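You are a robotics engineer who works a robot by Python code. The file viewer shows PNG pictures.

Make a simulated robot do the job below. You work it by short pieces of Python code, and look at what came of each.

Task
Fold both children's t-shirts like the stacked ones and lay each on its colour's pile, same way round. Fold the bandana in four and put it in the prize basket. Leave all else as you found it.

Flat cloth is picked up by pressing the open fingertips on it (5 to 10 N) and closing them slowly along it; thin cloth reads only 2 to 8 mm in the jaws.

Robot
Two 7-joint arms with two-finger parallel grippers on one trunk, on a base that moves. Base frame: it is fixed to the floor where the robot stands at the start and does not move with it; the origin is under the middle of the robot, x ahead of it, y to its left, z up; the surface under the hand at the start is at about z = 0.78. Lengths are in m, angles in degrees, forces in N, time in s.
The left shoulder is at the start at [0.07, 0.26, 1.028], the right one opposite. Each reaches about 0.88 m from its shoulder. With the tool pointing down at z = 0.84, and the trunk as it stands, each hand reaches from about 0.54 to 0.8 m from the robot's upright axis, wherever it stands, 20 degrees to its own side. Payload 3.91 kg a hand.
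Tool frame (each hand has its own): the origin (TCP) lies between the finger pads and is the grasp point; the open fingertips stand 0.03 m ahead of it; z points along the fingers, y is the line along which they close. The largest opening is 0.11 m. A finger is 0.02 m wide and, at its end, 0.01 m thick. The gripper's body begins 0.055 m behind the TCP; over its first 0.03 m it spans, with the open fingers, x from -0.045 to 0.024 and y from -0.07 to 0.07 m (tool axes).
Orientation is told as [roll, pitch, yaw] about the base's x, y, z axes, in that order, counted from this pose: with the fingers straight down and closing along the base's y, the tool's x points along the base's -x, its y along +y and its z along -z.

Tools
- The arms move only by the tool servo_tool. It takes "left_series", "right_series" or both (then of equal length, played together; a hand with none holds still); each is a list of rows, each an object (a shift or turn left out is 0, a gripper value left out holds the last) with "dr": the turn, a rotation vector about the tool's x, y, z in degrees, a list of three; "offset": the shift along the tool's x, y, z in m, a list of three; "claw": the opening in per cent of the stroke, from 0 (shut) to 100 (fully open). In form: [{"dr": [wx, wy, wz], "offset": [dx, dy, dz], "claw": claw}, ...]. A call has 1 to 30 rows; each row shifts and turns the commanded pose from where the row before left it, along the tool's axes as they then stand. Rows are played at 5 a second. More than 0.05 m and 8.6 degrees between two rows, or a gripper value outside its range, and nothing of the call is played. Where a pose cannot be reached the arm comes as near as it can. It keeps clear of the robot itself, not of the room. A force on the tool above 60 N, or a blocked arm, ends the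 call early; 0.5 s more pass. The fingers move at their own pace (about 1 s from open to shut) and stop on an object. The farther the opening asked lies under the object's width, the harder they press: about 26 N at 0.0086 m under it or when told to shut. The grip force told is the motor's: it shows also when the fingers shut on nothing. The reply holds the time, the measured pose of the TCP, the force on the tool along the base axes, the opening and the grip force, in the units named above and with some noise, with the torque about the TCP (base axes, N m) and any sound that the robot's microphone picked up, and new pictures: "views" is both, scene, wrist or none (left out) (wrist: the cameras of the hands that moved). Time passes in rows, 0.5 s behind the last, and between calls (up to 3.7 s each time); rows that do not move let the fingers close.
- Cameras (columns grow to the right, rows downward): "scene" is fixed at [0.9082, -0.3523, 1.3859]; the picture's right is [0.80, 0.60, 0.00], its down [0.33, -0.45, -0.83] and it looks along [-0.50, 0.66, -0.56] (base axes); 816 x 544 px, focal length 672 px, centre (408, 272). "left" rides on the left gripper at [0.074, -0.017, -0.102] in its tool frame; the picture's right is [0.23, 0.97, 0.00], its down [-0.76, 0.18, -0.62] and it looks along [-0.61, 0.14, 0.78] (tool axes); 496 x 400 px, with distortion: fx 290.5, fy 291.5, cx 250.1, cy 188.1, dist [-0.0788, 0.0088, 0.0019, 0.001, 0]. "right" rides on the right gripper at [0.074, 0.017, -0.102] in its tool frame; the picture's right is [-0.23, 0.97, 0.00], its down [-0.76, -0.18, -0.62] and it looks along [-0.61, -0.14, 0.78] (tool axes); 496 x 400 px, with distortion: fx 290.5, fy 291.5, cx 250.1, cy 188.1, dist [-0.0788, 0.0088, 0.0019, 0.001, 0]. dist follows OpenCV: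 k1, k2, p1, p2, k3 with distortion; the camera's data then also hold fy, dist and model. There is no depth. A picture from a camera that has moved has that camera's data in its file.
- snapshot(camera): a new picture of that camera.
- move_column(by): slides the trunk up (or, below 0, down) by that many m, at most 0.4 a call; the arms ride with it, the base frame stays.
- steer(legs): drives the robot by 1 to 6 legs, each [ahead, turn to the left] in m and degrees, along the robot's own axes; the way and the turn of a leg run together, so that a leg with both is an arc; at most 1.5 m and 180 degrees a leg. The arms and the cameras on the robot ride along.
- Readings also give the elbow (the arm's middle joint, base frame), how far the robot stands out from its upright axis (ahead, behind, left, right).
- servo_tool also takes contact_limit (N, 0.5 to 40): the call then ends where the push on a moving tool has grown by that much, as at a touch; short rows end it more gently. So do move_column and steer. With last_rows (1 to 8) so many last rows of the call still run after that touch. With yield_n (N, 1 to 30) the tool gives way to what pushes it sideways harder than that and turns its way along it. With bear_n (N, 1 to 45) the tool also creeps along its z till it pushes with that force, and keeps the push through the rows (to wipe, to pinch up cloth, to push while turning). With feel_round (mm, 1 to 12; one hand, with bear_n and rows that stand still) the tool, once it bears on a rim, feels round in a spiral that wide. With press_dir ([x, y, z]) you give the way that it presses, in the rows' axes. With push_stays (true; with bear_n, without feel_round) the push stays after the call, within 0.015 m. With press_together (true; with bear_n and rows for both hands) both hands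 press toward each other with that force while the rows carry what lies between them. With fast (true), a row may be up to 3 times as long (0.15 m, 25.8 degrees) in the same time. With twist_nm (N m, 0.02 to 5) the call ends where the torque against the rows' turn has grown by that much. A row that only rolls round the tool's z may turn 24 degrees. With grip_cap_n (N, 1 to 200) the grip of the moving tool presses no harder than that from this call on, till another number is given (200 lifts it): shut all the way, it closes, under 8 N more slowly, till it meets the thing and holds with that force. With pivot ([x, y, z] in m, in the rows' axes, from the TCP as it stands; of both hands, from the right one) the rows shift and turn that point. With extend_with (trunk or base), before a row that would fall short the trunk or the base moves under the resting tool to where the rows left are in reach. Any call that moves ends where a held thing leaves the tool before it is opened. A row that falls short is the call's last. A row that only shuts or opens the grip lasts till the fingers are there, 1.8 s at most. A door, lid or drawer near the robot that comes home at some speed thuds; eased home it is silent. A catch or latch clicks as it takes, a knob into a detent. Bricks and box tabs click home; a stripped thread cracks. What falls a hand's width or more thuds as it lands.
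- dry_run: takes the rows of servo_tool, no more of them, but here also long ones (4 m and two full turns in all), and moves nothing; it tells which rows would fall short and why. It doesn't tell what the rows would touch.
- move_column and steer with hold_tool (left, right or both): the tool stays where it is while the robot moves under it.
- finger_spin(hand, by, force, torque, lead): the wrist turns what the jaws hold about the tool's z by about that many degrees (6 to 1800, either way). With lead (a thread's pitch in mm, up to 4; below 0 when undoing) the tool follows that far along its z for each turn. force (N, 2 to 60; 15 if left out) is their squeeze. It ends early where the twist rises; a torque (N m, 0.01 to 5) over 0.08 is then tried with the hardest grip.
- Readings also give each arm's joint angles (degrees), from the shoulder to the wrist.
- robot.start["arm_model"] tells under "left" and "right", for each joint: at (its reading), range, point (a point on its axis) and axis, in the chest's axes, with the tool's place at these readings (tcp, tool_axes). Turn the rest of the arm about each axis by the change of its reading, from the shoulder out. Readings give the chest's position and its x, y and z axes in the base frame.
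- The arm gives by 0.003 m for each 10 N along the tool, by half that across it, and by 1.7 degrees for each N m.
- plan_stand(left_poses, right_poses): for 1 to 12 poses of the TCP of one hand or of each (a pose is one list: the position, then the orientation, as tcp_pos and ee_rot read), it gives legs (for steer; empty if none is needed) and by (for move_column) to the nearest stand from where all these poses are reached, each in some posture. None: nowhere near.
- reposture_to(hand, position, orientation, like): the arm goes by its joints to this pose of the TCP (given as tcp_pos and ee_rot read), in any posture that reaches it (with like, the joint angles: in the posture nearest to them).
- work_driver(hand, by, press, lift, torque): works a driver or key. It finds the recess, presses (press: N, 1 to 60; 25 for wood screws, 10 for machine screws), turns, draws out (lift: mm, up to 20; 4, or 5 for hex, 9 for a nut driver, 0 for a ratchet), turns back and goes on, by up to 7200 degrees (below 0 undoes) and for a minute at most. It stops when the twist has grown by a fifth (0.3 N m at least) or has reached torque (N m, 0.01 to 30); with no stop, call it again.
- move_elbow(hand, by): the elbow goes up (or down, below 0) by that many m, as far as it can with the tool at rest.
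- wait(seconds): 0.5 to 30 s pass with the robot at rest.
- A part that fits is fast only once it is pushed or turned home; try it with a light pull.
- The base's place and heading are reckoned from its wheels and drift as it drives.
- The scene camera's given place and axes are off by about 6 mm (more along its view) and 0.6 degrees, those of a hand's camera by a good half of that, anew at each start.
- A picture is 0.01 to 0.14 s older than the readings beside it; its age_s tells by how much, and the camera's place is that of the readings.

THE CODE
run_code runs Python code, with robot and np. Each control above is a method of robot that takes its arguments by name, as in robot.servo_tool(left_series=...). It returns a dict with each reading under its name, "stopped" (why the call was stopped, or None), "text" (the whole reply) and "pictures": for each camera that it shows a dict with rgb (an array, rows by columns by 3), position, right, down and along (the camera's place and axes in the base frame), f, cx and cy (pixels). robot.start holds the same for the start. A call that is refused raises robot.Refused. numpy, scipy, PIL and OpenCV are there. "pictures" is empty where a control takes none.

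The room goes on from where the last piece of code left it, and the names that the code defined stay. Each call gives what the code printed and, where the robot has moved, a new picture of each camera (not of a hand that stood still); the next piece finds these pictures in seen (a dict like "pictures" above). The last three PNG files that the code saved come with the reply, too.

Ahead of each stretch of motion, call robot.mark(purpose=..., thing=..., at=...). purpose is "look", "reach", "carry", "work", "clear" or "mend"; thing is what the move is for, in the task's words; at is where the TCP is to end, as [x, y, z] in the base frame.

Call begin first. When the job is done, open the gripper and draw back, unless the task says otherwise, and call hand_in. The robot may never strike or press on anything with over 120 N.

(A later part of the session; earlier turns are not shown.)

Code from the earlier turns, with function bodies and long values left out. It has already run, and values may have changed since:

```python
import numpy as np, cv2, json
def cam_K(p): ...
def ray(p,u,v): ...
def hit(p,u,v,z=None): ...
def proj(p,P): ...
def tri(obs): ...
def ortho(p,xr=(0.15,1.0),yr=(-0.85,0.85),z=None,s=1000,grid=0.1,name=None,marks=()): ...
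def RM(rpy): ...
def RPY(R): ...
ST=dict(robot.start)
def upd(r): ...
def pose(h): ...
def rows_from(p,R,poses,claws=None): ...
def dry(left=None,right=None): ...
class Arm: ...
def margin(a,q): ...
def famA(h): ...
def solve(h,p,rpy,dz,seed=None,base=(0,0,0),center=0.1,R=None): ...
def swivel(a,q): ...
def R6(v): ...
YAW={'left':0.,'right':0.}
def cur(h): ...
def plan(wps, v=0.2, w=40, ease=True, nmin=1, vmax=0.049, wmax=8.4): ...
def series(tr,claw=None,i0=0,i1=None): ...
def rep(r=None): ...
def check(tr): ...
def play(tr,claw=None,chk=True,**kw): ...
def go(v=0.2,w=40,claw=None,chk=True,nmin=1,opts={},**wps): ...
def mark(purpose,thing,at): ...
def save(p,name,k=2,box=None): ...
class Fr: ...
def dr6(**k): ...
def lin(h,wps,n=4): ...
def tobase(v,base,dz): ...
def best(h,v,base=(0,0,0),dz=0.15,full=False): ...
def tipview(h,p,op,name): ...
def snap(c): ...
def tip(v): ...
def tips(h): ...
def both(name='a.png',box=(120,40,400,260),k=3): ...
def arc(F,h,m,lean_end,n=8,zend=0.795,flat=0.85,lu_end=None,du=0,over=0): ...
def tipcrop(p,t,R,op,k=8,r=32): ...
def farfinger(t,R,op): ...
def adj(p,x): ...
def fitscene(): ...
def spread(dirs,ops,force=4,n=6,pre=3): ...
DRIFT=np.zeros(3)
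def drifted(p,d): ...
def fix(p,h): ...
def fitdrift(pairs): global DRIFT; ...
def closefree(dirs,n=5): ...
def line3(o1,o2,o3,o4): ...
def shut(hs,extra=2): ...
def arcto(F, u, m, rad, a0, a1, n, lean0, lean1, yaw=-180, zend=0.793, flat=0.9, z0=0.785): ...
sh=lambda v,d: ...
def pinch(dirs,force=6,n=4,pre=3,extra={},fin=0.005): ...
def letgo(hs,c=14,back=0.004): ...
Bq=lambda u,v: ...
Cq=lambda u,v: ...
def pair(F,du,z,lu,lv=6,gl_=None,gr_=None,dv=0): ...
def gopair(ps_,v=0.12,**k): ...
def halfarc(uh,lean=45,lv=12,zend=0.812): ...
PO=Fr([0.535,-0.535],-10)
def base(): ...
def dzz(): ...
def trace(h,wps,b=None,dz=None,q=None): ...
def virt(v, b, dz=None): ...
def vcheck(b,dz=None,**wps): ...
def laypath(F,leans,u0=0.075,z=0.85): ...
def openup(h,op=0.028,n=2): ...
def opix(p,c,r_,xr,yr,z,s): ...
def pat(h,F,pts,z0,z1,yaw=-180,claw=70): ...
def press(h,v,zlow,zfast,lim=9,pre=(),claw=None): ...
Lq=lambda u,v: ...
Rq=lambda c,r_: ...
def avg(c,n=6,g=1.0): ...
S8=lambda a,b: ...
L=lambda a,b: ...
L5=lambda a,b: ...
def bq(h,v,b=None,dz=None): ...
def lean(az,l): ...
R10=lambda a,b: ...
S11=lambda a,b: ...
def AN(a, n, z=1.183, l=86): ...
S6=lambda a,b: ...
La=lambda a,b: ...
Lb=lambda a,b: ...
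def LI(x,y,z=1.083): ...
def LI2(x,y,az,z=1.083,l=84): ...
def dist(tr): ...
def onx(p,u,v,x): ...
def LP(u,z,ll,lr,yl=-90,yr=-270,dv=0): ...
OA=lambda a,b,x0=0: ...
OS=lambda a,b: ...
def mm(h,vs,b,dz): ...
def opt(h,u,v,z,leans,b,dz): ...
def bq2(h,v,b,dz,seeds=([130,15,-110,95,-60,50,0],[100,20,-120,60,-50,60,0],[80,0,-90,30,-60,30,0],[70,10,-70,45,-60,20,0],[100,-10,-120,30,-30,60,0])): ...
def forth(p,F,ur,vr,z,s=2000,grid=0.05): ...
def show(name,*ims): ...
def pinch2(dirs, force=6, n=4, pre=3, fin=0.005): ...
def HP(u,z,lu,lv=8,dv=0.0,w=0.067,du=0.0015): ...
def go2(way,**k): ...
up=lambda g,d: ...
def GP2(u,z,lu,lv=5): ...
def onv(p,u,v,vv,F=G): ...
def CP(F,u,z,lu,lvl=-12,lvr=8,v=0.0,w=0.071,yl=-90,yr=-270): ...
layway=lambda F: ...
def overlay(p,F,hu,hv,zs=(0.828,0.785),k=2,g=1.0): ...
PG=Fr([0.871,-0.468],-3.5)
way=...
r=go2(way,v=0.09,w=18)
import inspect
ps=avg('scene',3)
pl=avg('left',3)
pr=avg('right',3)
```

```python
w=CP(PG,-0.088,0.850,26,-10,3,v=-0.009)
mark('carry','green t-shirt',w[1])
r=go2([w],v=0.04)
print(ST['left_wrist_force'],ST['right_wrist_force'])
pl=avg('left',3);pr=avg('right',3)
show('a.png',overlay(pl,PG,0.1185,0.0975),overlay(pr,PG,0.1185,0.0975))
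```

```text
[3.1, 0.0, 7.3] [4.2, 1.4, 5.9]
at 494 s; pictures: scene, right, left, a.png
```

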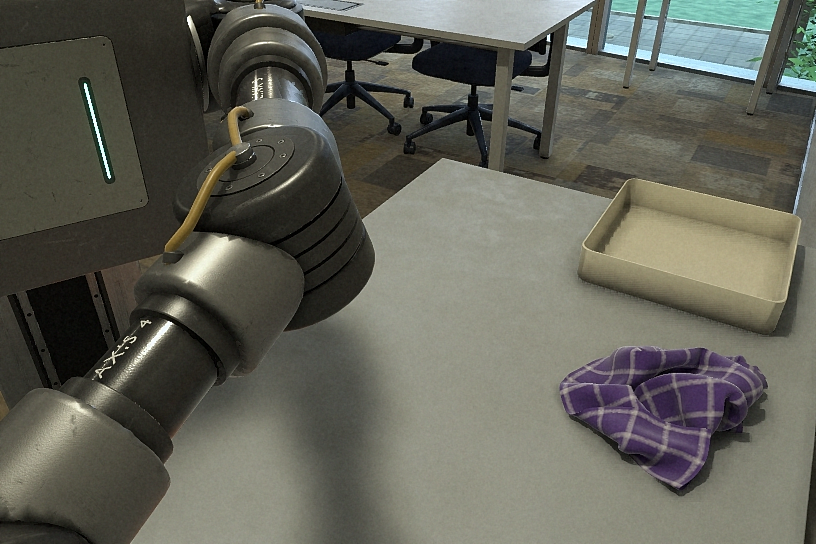

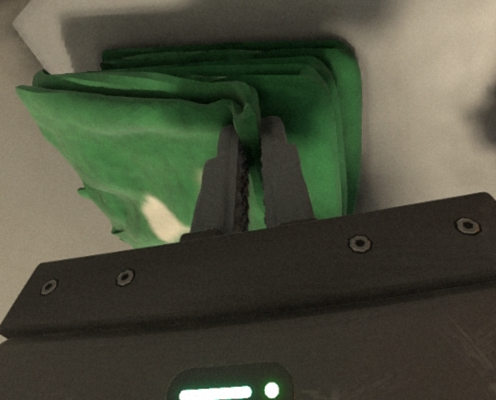

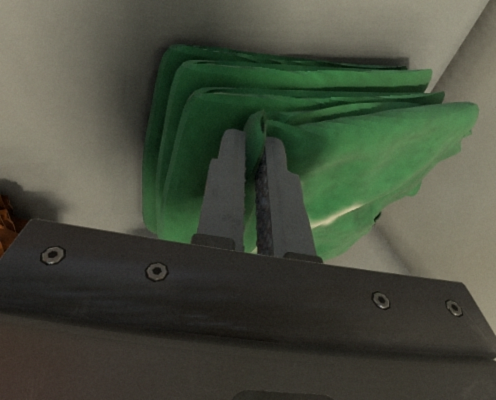

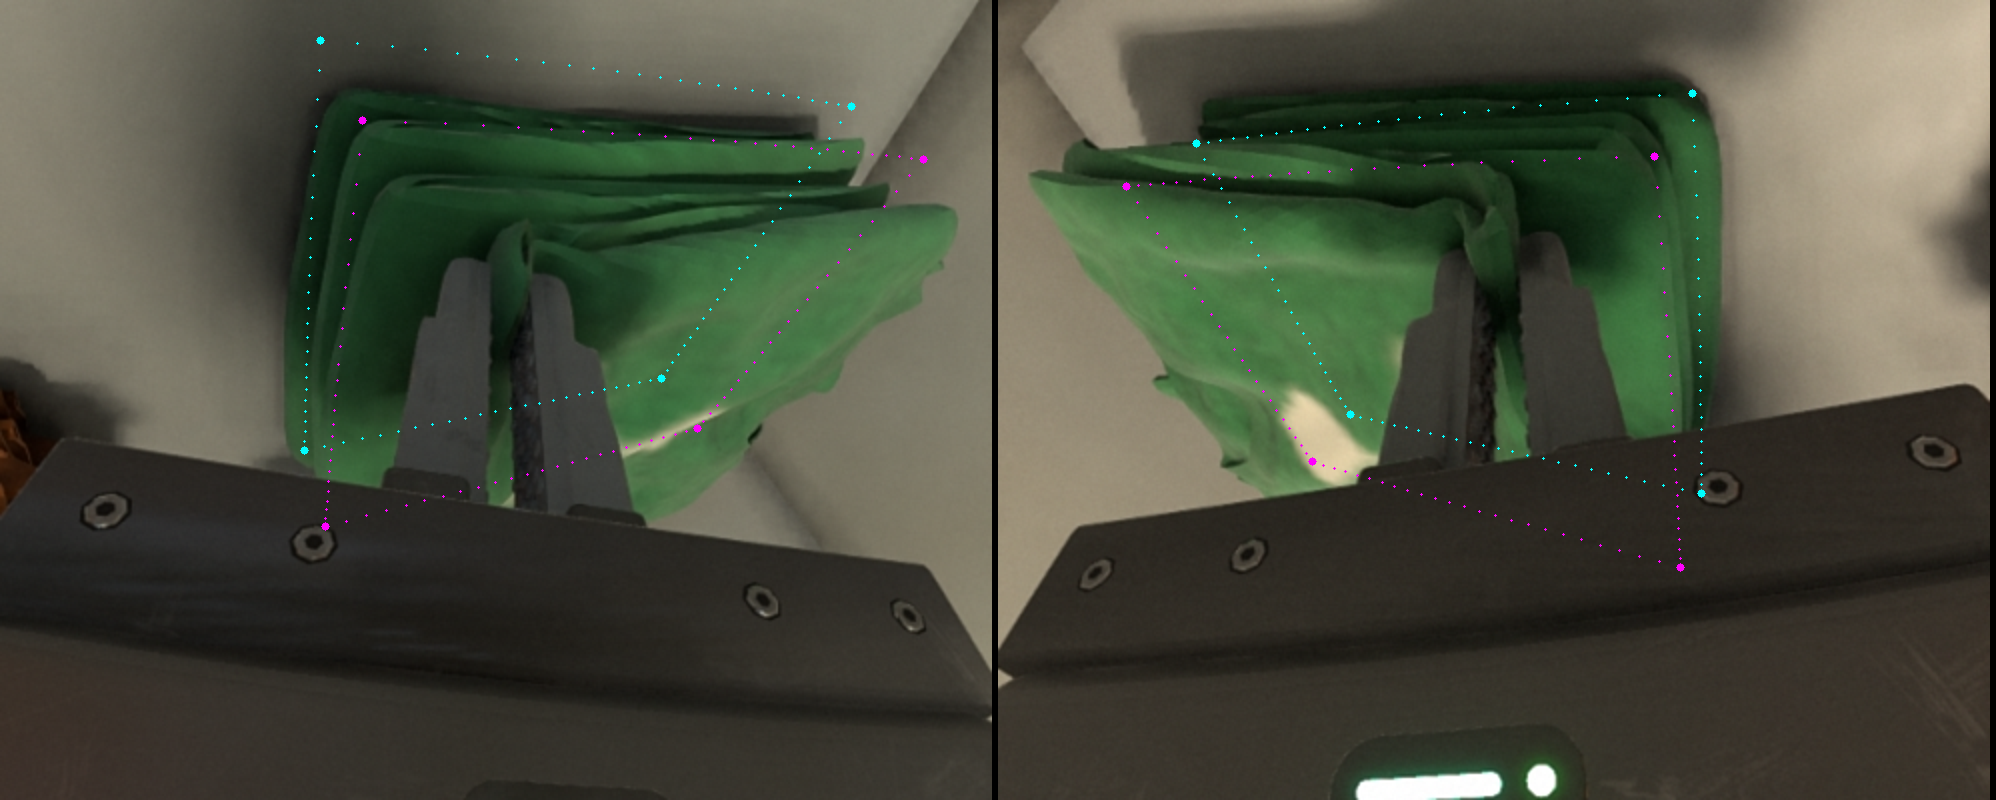

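```python
def H(p,uv,zs,F=PG): print(uv,[ (z,F.inv(hit(p,np.array(uv)/2,z)).round(3)) for z in zs])
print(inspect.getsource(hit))
print('left cam',pl['position'],PG.inv(pl['position']))
for uv,zs in [((888,186),(0.82,0.83,0.84)),((862,143),(0.805,0.815,0.82)),((815,135),(0.785,0.795)),((955,213),(0.84,0.85,0.86,0.87)),((385,185),(0.82,0.83,0.84)),((365,125),(0.80,0.81,0.82)),((335,95),(0.785,0.795)),((525,222),(0.84,0.85,0.86))]: H(pl,uv,zs)
print('right')
for uv,zs in [((1030-998,175),(0.84,0.85,0.86,0.87)),((1075-998,145),(0.83,0.84,0.85)),((1203-998,103),(0.785,0.795)),((1200-998,130),(0.80,0.81,0.82)),((1640-998,140),(0.82,0.83,0.84)),((1700-998,85),(0.785,0.795)),((1500-998,172),(0.83,0.84,0.85))]: H(pr,uv,zs)
print(tips('left'),tips('right'))
```

```text
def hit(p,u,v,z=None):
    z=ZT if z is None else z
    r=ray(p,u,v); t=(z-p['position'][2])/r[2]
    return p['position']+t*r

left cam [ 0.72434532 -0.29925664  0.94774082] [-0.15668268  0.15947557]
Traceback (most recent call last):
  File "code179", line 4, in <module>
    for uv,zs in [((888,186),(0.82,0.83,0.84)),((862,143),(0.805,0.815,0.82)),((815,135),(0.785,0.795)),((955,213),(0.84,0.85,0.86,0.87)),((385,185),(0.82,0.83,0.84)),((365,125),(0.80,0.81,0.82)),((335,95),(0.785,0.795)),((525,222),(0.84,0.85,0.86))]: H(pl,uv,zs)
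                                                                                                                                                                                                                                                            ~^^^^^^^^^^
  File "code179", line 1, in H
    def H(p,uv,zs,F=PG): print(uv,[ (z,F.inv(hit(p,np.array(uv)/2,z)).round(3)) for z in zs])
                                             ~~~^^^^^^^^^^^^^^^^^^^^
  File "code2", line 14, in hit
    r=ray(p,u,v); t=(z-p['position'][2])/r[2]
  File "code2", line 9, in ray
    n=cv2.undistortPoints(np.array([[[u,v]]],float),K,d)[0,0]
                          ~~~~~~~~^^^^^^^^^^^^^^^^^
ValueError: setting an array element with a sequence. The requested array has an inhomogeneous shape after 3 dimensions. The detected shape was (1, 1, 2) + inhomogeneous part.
at 494 s; pictures: none, as the robot has not moved
```

```python
def HH(p,uv,zs,F=PG,k=2): print(uv,[ (z,F.inv(hit(p,uv[0]/k,uv[1]/k,z)).round(3).tolist()) for z in zs])
for uv,zs in [((888,186),(0.82,0.83,0.84)),((862,143),(0.805,0.815,0.82)),((815,135),(0.785,0.795)),((955,213),(0.84,0.85,0.86,0.87)),((385,185),(0.82,0.83,0.84)),((365,125),(0.80,0.81,0.82)),((335,95),(0.785,0.795)),((525,222),(0.84,0.85,0.86))]: HH(pl,uv,zs)
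print('right')
for uv,zs in [((1030-998,175),(0.84,0.85,0.86,0.87)),((1075-998,145),(0.83,0.84,0.85)),((1203-998,103),(0.785,0.795)),((1200-998,130),(0.80,0.81,0.82)),((1640-998,140),(0.82,0.83,0.84)),((1700-998,85),(0.785,0.795)),((1500-998,172),(0.83,0.84,0.85))]: HH(pr,uv,zs)
print(tips('left'),tips('right'))
```

```text
(888, 186) [(0.82, [0.127, 0.078]), (0.83, [0.105, 0.085]), (0.84, [0.083, 0.091])]
(862, 143) [(0.805, [0.111, 0.09]), (0.815, [0.092, 0.095]), (0.82, [0.083, 0.097])]
(815, 135) [(0.785, [0.107, 0.082]), (0.795, [0.091, 0.086])]
(955, 213) [(0.84, [0.159, 0.078]), (0.85, [0.13, 0.086]), (0.86, [0.101, 0.093]), (0.87, [0.071, 0.101])]
(385, 185) [(0.82, [-0.108, 0.076]), (0.83, [-0.112, 0.082]), (0.84, [-0.116, 0.089])]
(365, 125) [(0.8, [-0.109, 0.082]), (0.81, [-0.112, 0.087]), (0.82, [-0.115, 0.092])]
(335, 95) [(0.785, [-0.113, 0.082]), (0.795, [-0.116, 0.087])]
(525, 222) [(0.84, [-0.076, 0.077]), (0.85, [-0.083, 0.085]), (0.86, [-0.091, 0.092])]
right
(32, 175) [(0.84, [0.172, -0.112]), (0.85, [0.146, -0.116]), (0.86, [0.119, -0.12]), (0.87, [0.092, -0.123])]
(77, 145) [(0.83, [0.135, -0.119]), (0.84, [0.113, -0.122]), (0.85, [0.091, -0.125])]
(205, 103) [(0.785, [0.097, -0.115]), (0.795, [0.083, -0.117])]
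(202, 130) [(0.8, [0.087, -0.108]), (0.81, [0.072, -0.111]), (0.82, [0.057, -0.114])]
(642, 140) [(0.82, [-0.113, -0.098]), (0.83, [-0.116, -0.102]), (0.84, [-0.119, -0.106])]
(702, 85) [(0.785, [-0.121, -0.099]), (0.795, [-0.123, -0.103])]
(502, 172) [(0.83, [-0.076, -0.095]), (0.84, [-0.082, -0.1]), (0.85, [-0.088, -0.104])]
[ 0.78905733 -0.39916471  0.85411299] [ 0.78041357 -0.54107018  0.85462782]
at 494 s; pictures: none, as the robot has not moved
```

```python
w=CP(PG,-0.102,0.862,26,-10,3,v=-0.009)
mark('clear','green t-shirt',w[1])
tr=plan({'left':[w[0]],'right':[w[1]]},v=0.03,nmin=4,ease=False)
kw=series(tr)
for h in ['left','right']:
    rows=kw[h+'_series']
    for i,row in enumerate(rows): row['claw']=float(np.linspace(14,34,len(rows))[i])
    kw[h+'_series']=[{'claw':12.0}]+rows
r=upd(robot.servo_tool(**kw))
print(ST['left_wrist_force'],ST['right_wrist_force'],ST['left_opening'],ST['right_opening'])
pl=avg('left',3);pr=avg('right',3)
show('a.png',overlay(pl,PG,0.1185,0.0975),overlay(pr,PG,0.1185,0.0975))
```

```text
[0.5, -0.3, 1.6] [0.6, 0.0, -0.5] 0.0376 0.0376
at 501 s; pictures: scene, right, left, a.png
```

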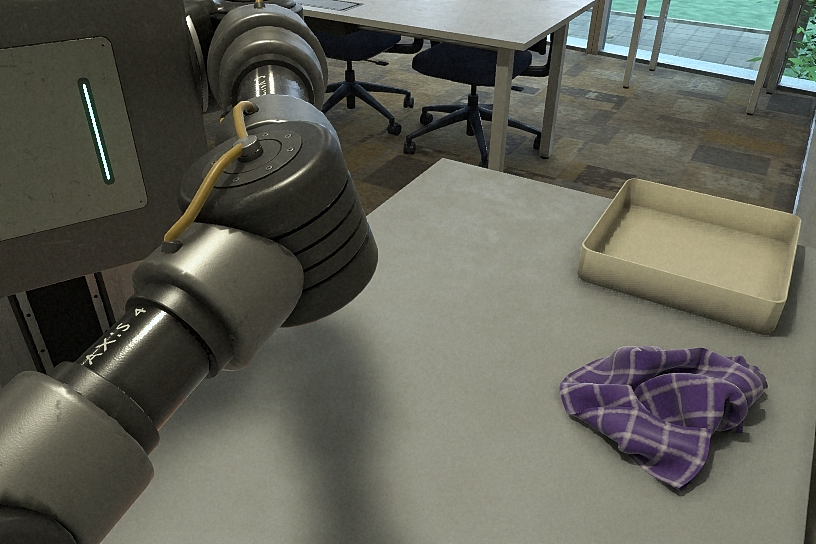

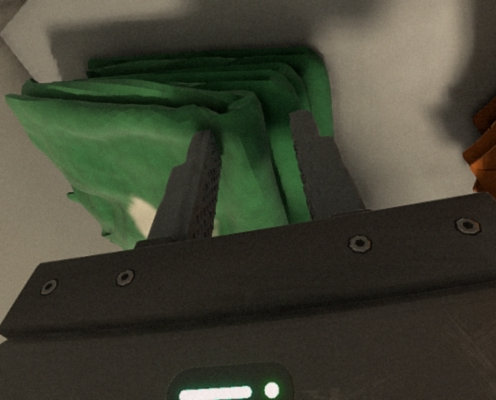

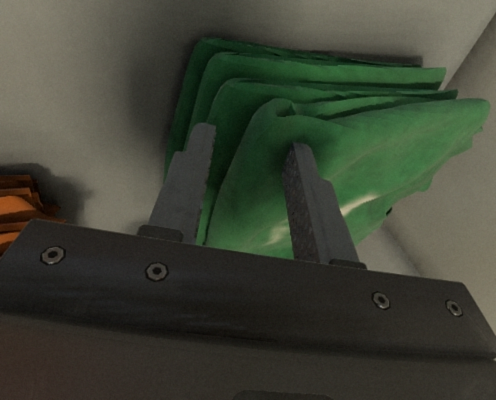

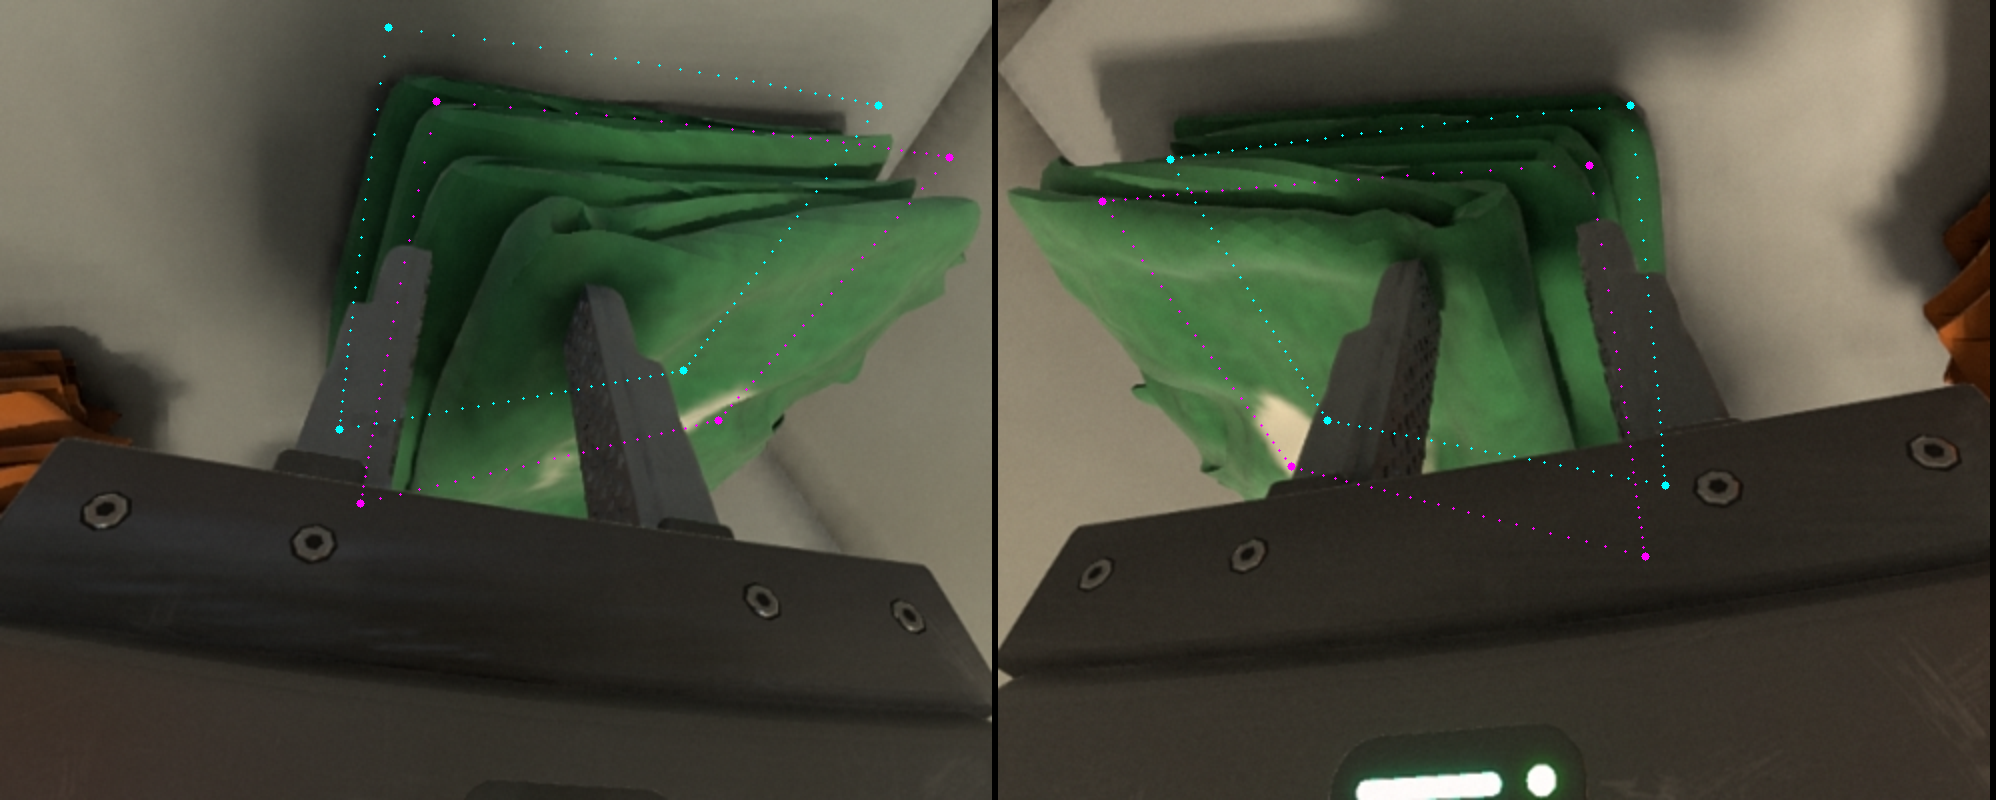

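```python
w1=CP(PG,-0.112,0.895,24,-10,3,v=-0.009)
w2=CP(PG,-0.19,1.04,15,-5,3,v=-0.009,w=0.10)
mark('clear','green t-shirt',w2[1])
r=go2([w1,w2],v=0.15)
pl=avg('left',4);pr=avg('right',4)
show('a.png',overlay(pl,PG,0.1185,0.0975,zs=(0.86,0.785)),overlay(pr,PG,0.1185,0.0975,zs=(0.86,0.785)))
```

```text
at 504 s; pictures: scene, right, left, a.png
```

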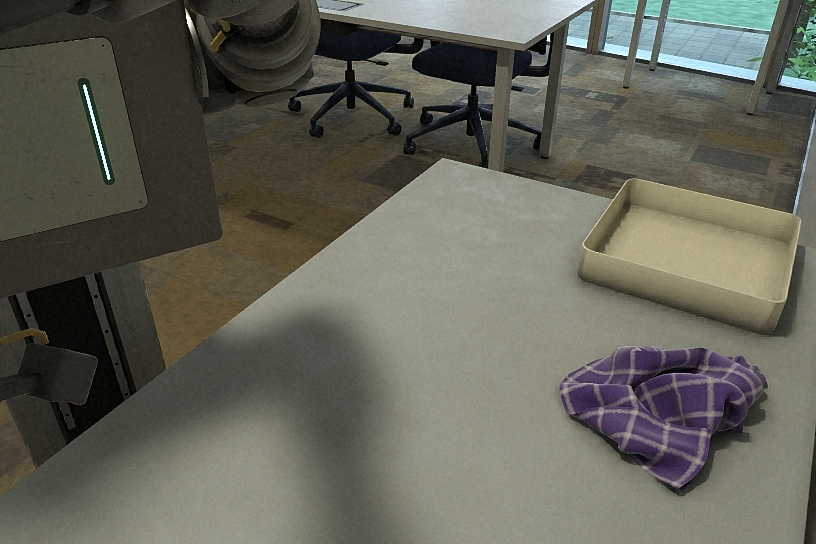

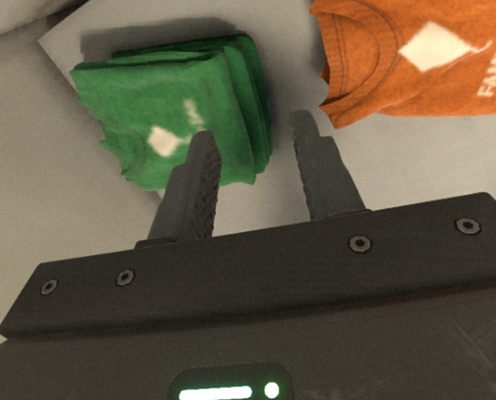

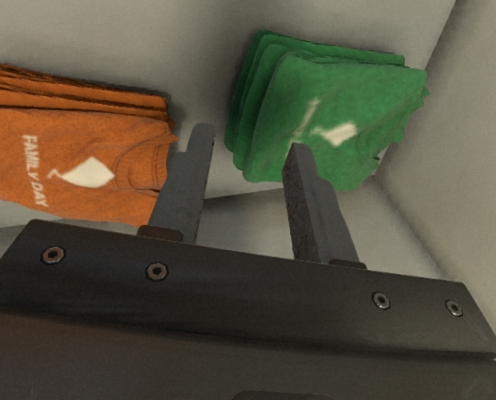

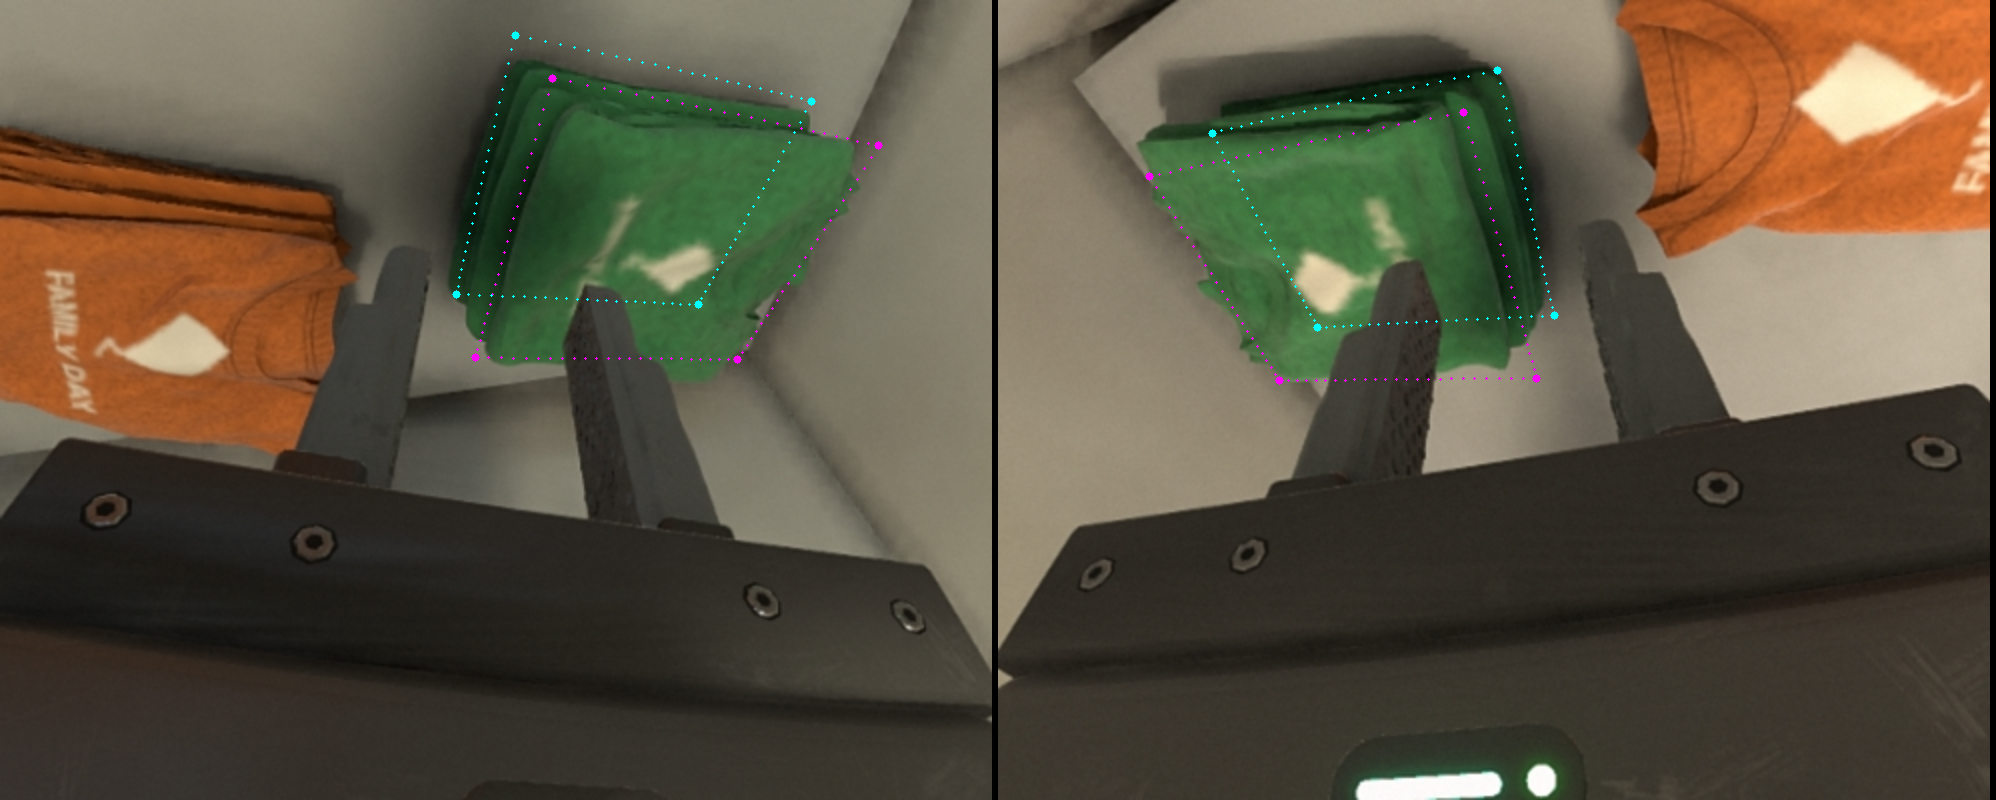

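```python
show('a.png',forth(pl,PG,(-0.17,0.17),(-0.17,0.17),0.86),forth(pr,PG,(-0.17,0.17),(-0.17,0.17),0.86))
show('b.png',forth(pl,PO,(-0.17,0.17),(-0.17,0.17),0.868),forth(pr,PO,(-0.17,0.17),(-0.17,0.17),0.868))
print(cur('left'),cur('right'),base(),dzz())
```

```text
[  0.6794      -0.3627       1.068      -93.96836324  14.89958005  -5.80126753] [   0.6666       -0.5658        1.0685     -273.89504619   15.15767956    2.00951507] [0.183, -0.0881, -21.7] 0.15039999999999987
at 504 s; pictures: a.png, b.png
```

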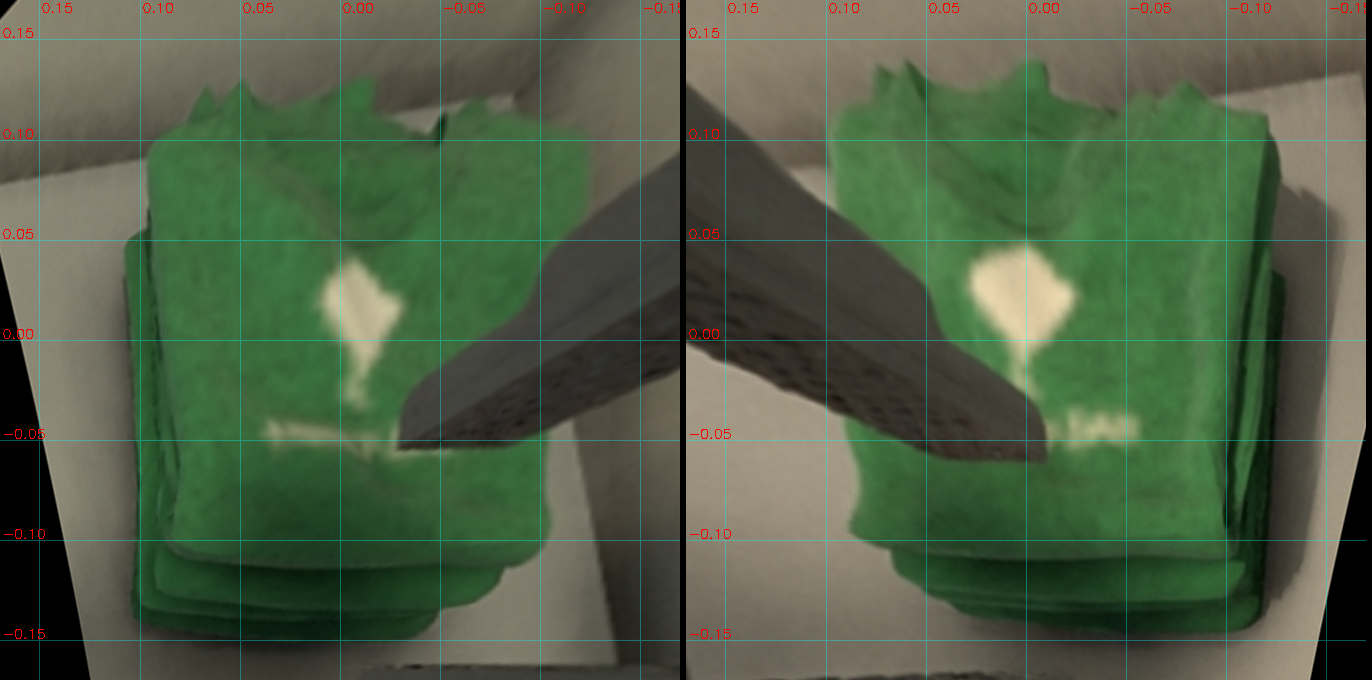

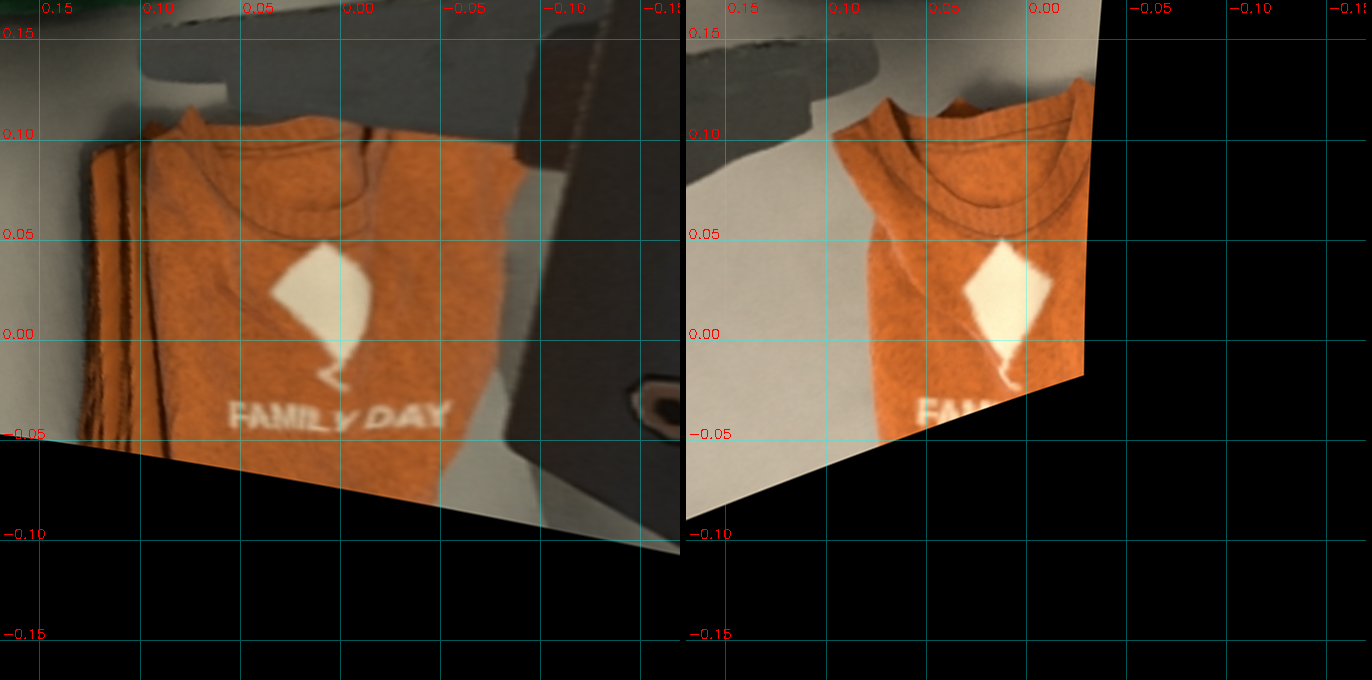

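```python
ps=avg('scene',10)
save(ps,'a.png',5,(540,320,800,510))
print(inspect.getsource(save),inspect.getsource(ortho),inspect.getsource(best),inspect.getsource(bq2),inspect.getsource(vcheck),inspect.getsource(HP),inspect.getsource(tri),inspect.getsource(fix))
print(DRIFT)
```

```text
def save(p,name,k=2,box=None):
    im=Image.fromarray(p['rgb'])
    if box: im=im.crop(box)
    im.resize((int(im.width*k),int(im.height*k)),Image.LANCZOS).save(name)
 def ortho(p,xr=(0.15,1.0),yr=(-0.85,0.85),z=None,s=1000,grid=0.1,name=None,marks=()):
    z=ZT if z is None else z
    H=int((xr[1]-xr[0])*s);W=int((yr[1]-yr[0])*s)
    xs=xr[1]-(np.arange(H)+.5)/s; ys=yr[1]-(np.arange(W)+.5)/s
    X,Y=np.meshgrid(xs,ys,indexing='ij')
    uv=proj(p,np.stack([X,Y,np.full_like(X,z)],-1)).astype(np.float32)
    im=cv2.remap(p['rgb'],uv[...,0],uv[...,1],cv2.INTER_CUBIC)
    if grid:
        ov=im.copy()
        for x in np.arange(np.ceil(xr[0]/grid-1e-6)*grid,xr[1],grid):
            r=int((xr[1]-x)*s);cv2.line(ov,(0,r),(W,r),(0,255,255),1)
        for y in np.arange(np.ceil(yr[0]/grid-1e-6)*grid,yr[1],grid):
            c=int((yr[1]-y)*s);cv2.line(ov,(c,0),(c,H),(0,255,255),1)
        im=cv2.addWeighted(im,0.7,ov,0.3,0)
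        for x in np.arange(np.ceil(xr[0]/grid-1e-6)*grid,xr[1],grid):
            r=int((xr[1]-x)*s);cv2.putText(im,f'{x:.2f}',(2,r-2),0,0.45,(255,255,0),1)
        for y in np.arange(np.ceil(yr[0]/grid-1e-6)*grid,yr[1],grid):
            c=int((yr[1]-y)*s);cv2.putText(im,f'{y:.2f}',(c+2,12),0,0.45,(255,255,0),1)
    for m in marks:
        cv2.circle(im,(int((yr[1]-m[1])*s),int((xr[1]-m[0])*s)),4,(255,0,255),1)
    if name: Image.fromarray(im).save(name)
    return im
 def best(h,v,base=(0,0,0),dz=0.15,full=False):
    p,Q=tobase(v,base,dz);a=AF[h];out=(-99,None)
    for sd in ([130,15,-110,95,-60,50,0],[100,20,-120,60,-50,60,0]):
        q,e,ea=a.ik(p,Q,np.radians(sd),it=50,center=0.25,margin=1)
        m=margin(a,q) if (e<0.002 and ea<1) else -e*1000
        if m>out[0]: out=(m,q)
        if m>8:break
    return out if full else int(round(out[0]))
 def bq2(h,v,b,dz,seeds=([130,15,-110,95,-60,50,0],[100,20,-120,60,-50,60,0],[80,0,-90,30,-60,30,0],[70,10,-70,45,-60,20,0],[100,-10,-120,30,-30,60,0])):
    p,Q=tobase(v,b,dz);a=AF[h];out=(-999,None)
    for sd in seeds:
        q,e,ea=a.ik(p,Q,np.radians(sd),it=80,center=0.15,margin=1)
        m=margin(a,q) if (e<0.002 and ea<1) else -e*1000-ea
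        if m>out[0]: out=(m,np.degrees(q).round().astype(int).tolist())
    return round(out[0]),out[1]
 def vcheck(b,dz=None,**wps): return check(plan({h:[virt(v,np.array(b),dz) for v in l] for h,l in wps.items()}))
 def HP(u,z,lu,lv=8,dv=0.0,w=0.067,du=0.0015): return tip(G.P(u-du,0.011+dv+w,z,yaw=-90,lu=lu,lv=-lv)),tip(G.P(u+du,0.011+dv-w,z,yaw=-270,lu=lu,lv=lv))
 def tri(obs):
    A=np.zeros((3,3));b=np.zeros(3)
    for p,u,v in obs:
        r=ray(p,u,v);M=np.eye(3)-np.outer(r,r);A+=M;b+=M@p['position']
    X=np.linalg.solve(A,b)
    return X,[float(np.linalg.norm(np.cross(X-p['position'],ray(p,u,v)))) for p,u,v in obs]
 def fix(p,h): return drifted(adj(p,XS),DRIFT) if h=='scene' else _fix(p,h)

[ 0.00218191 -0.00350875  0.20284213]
at 504 s; pictures: a.png
```

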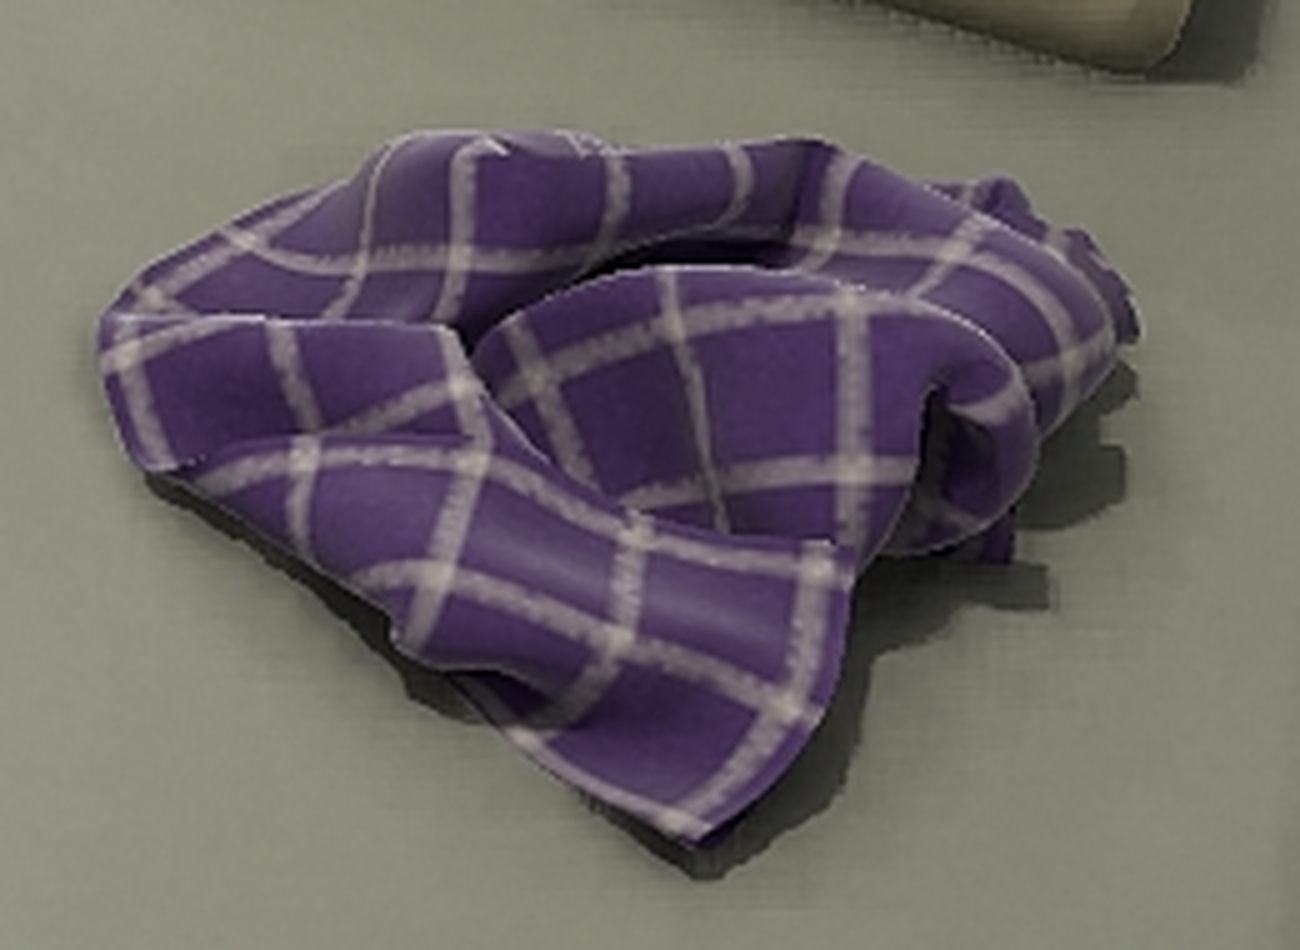

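```python
mark('reach','bandana',[0.52,-0.30,1.068])
r=upd(robot.steer(legs=[[-0.17,0]]))
print(base(),cur('left'),cur('right'))
pl=avg('left',4);pr=avg('right',4)
show('a.png',forth(pl,PO,(-0.17,0.17),(-0.17,0.17),0.868),forth(pr,PO,(-0.17,0.17),(-0.17,0.17),0.868))
show('b.png',overlay(pl,PO,0.11,0.09,zs=(0.868,0.785)),overlay(pr,PO,0.11,0.09,zs=(0.868,0.785)))
```

```text
[0.0184, -0.0237, -22.1] [  0.518       -0.2984       1.0677     -94.06836324  14.88943224  -5.82726336] [   0.5051       -0.5013        1.0679     -273.99504619   15.16116374    1.98305688]
at 506 s; pictures: scene, right, left, a.png, b.png
```

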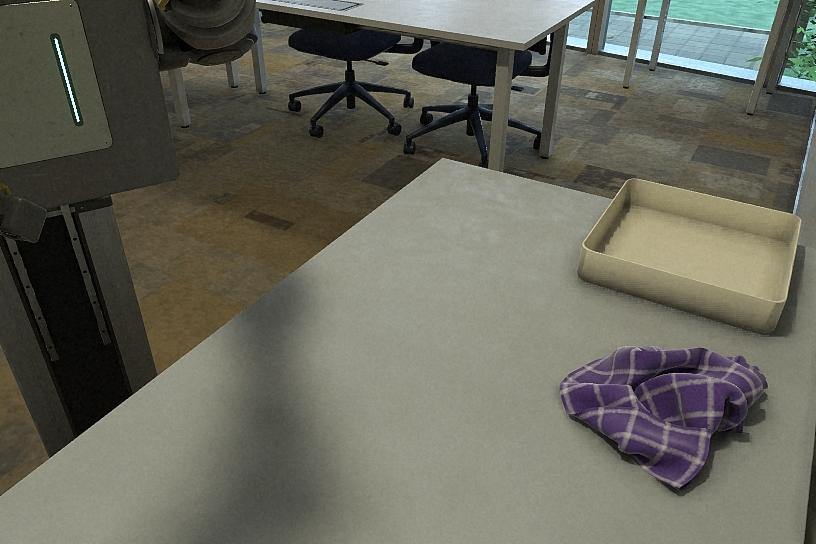

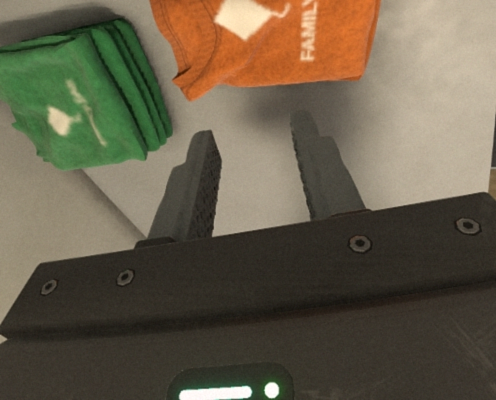

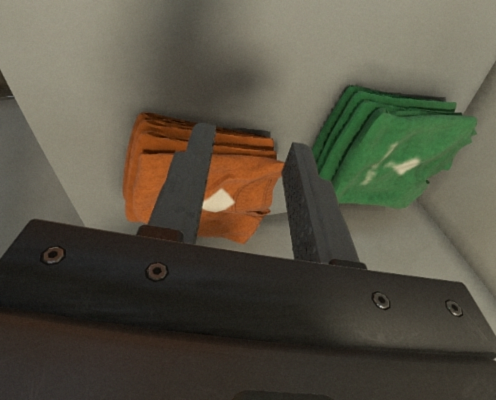

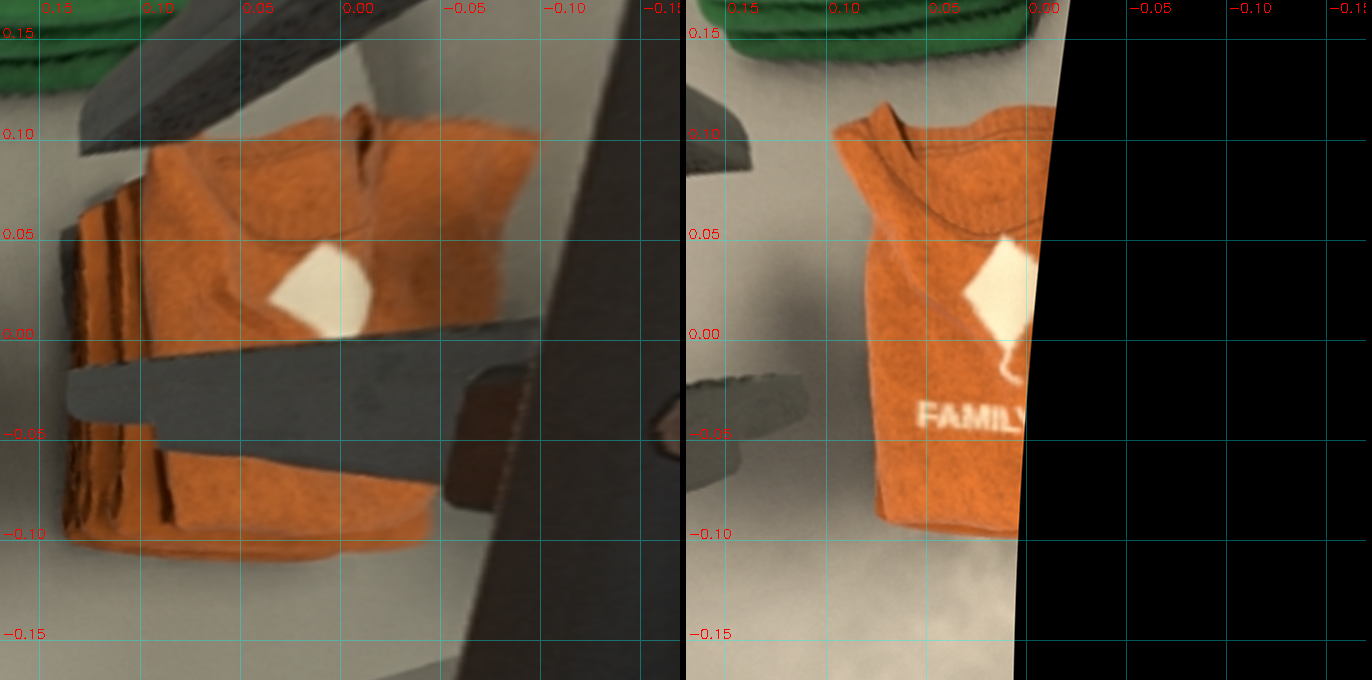

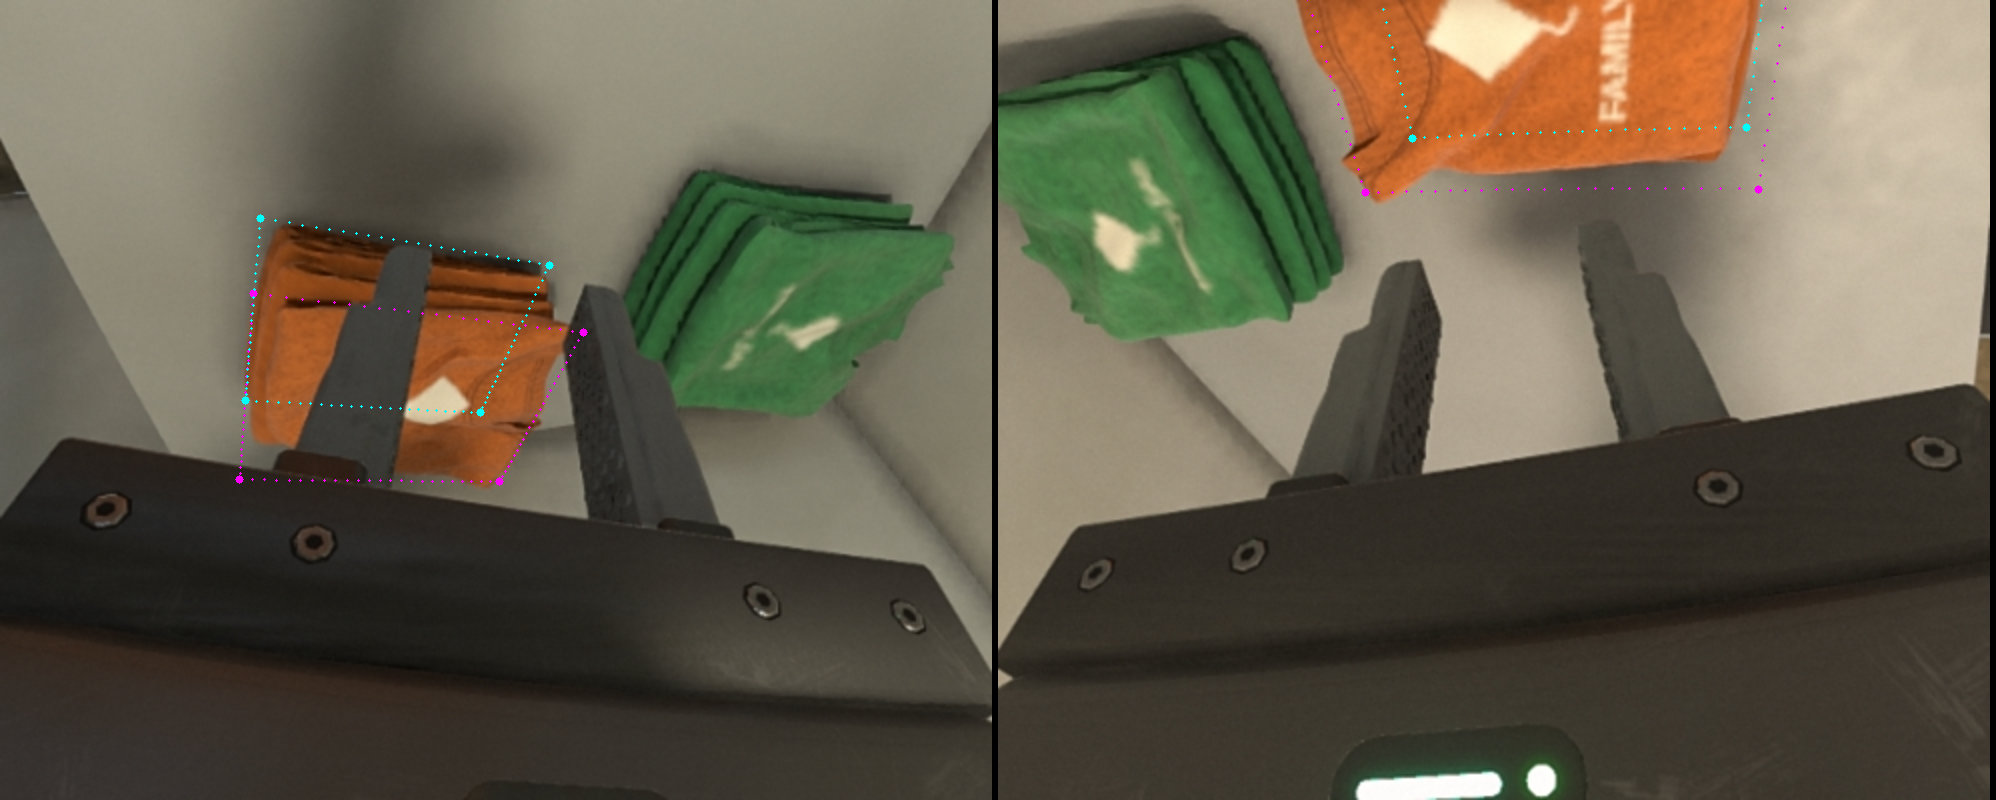

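```python
YAW['left']=cur('left')[3];YAW['right']=cur('right')[3]
v=tip(PO.P(-0.01,-0.085,1.0,yaw=-270,lu=6,lv=3))
mark('look','orange t-shirt',v)
r=go(right=[v],v=0.15,claw={'right':80})
pr=avg('right',4)
show('a.png',forth(pr,PO,(-0.17,0.17),(-0.17,0.17),0.868),overlay(pr,PO,0.105,0.09,zs=(0.868,0.785)))
```

```text
at 507 s; pictures: scene, right, a.png
```

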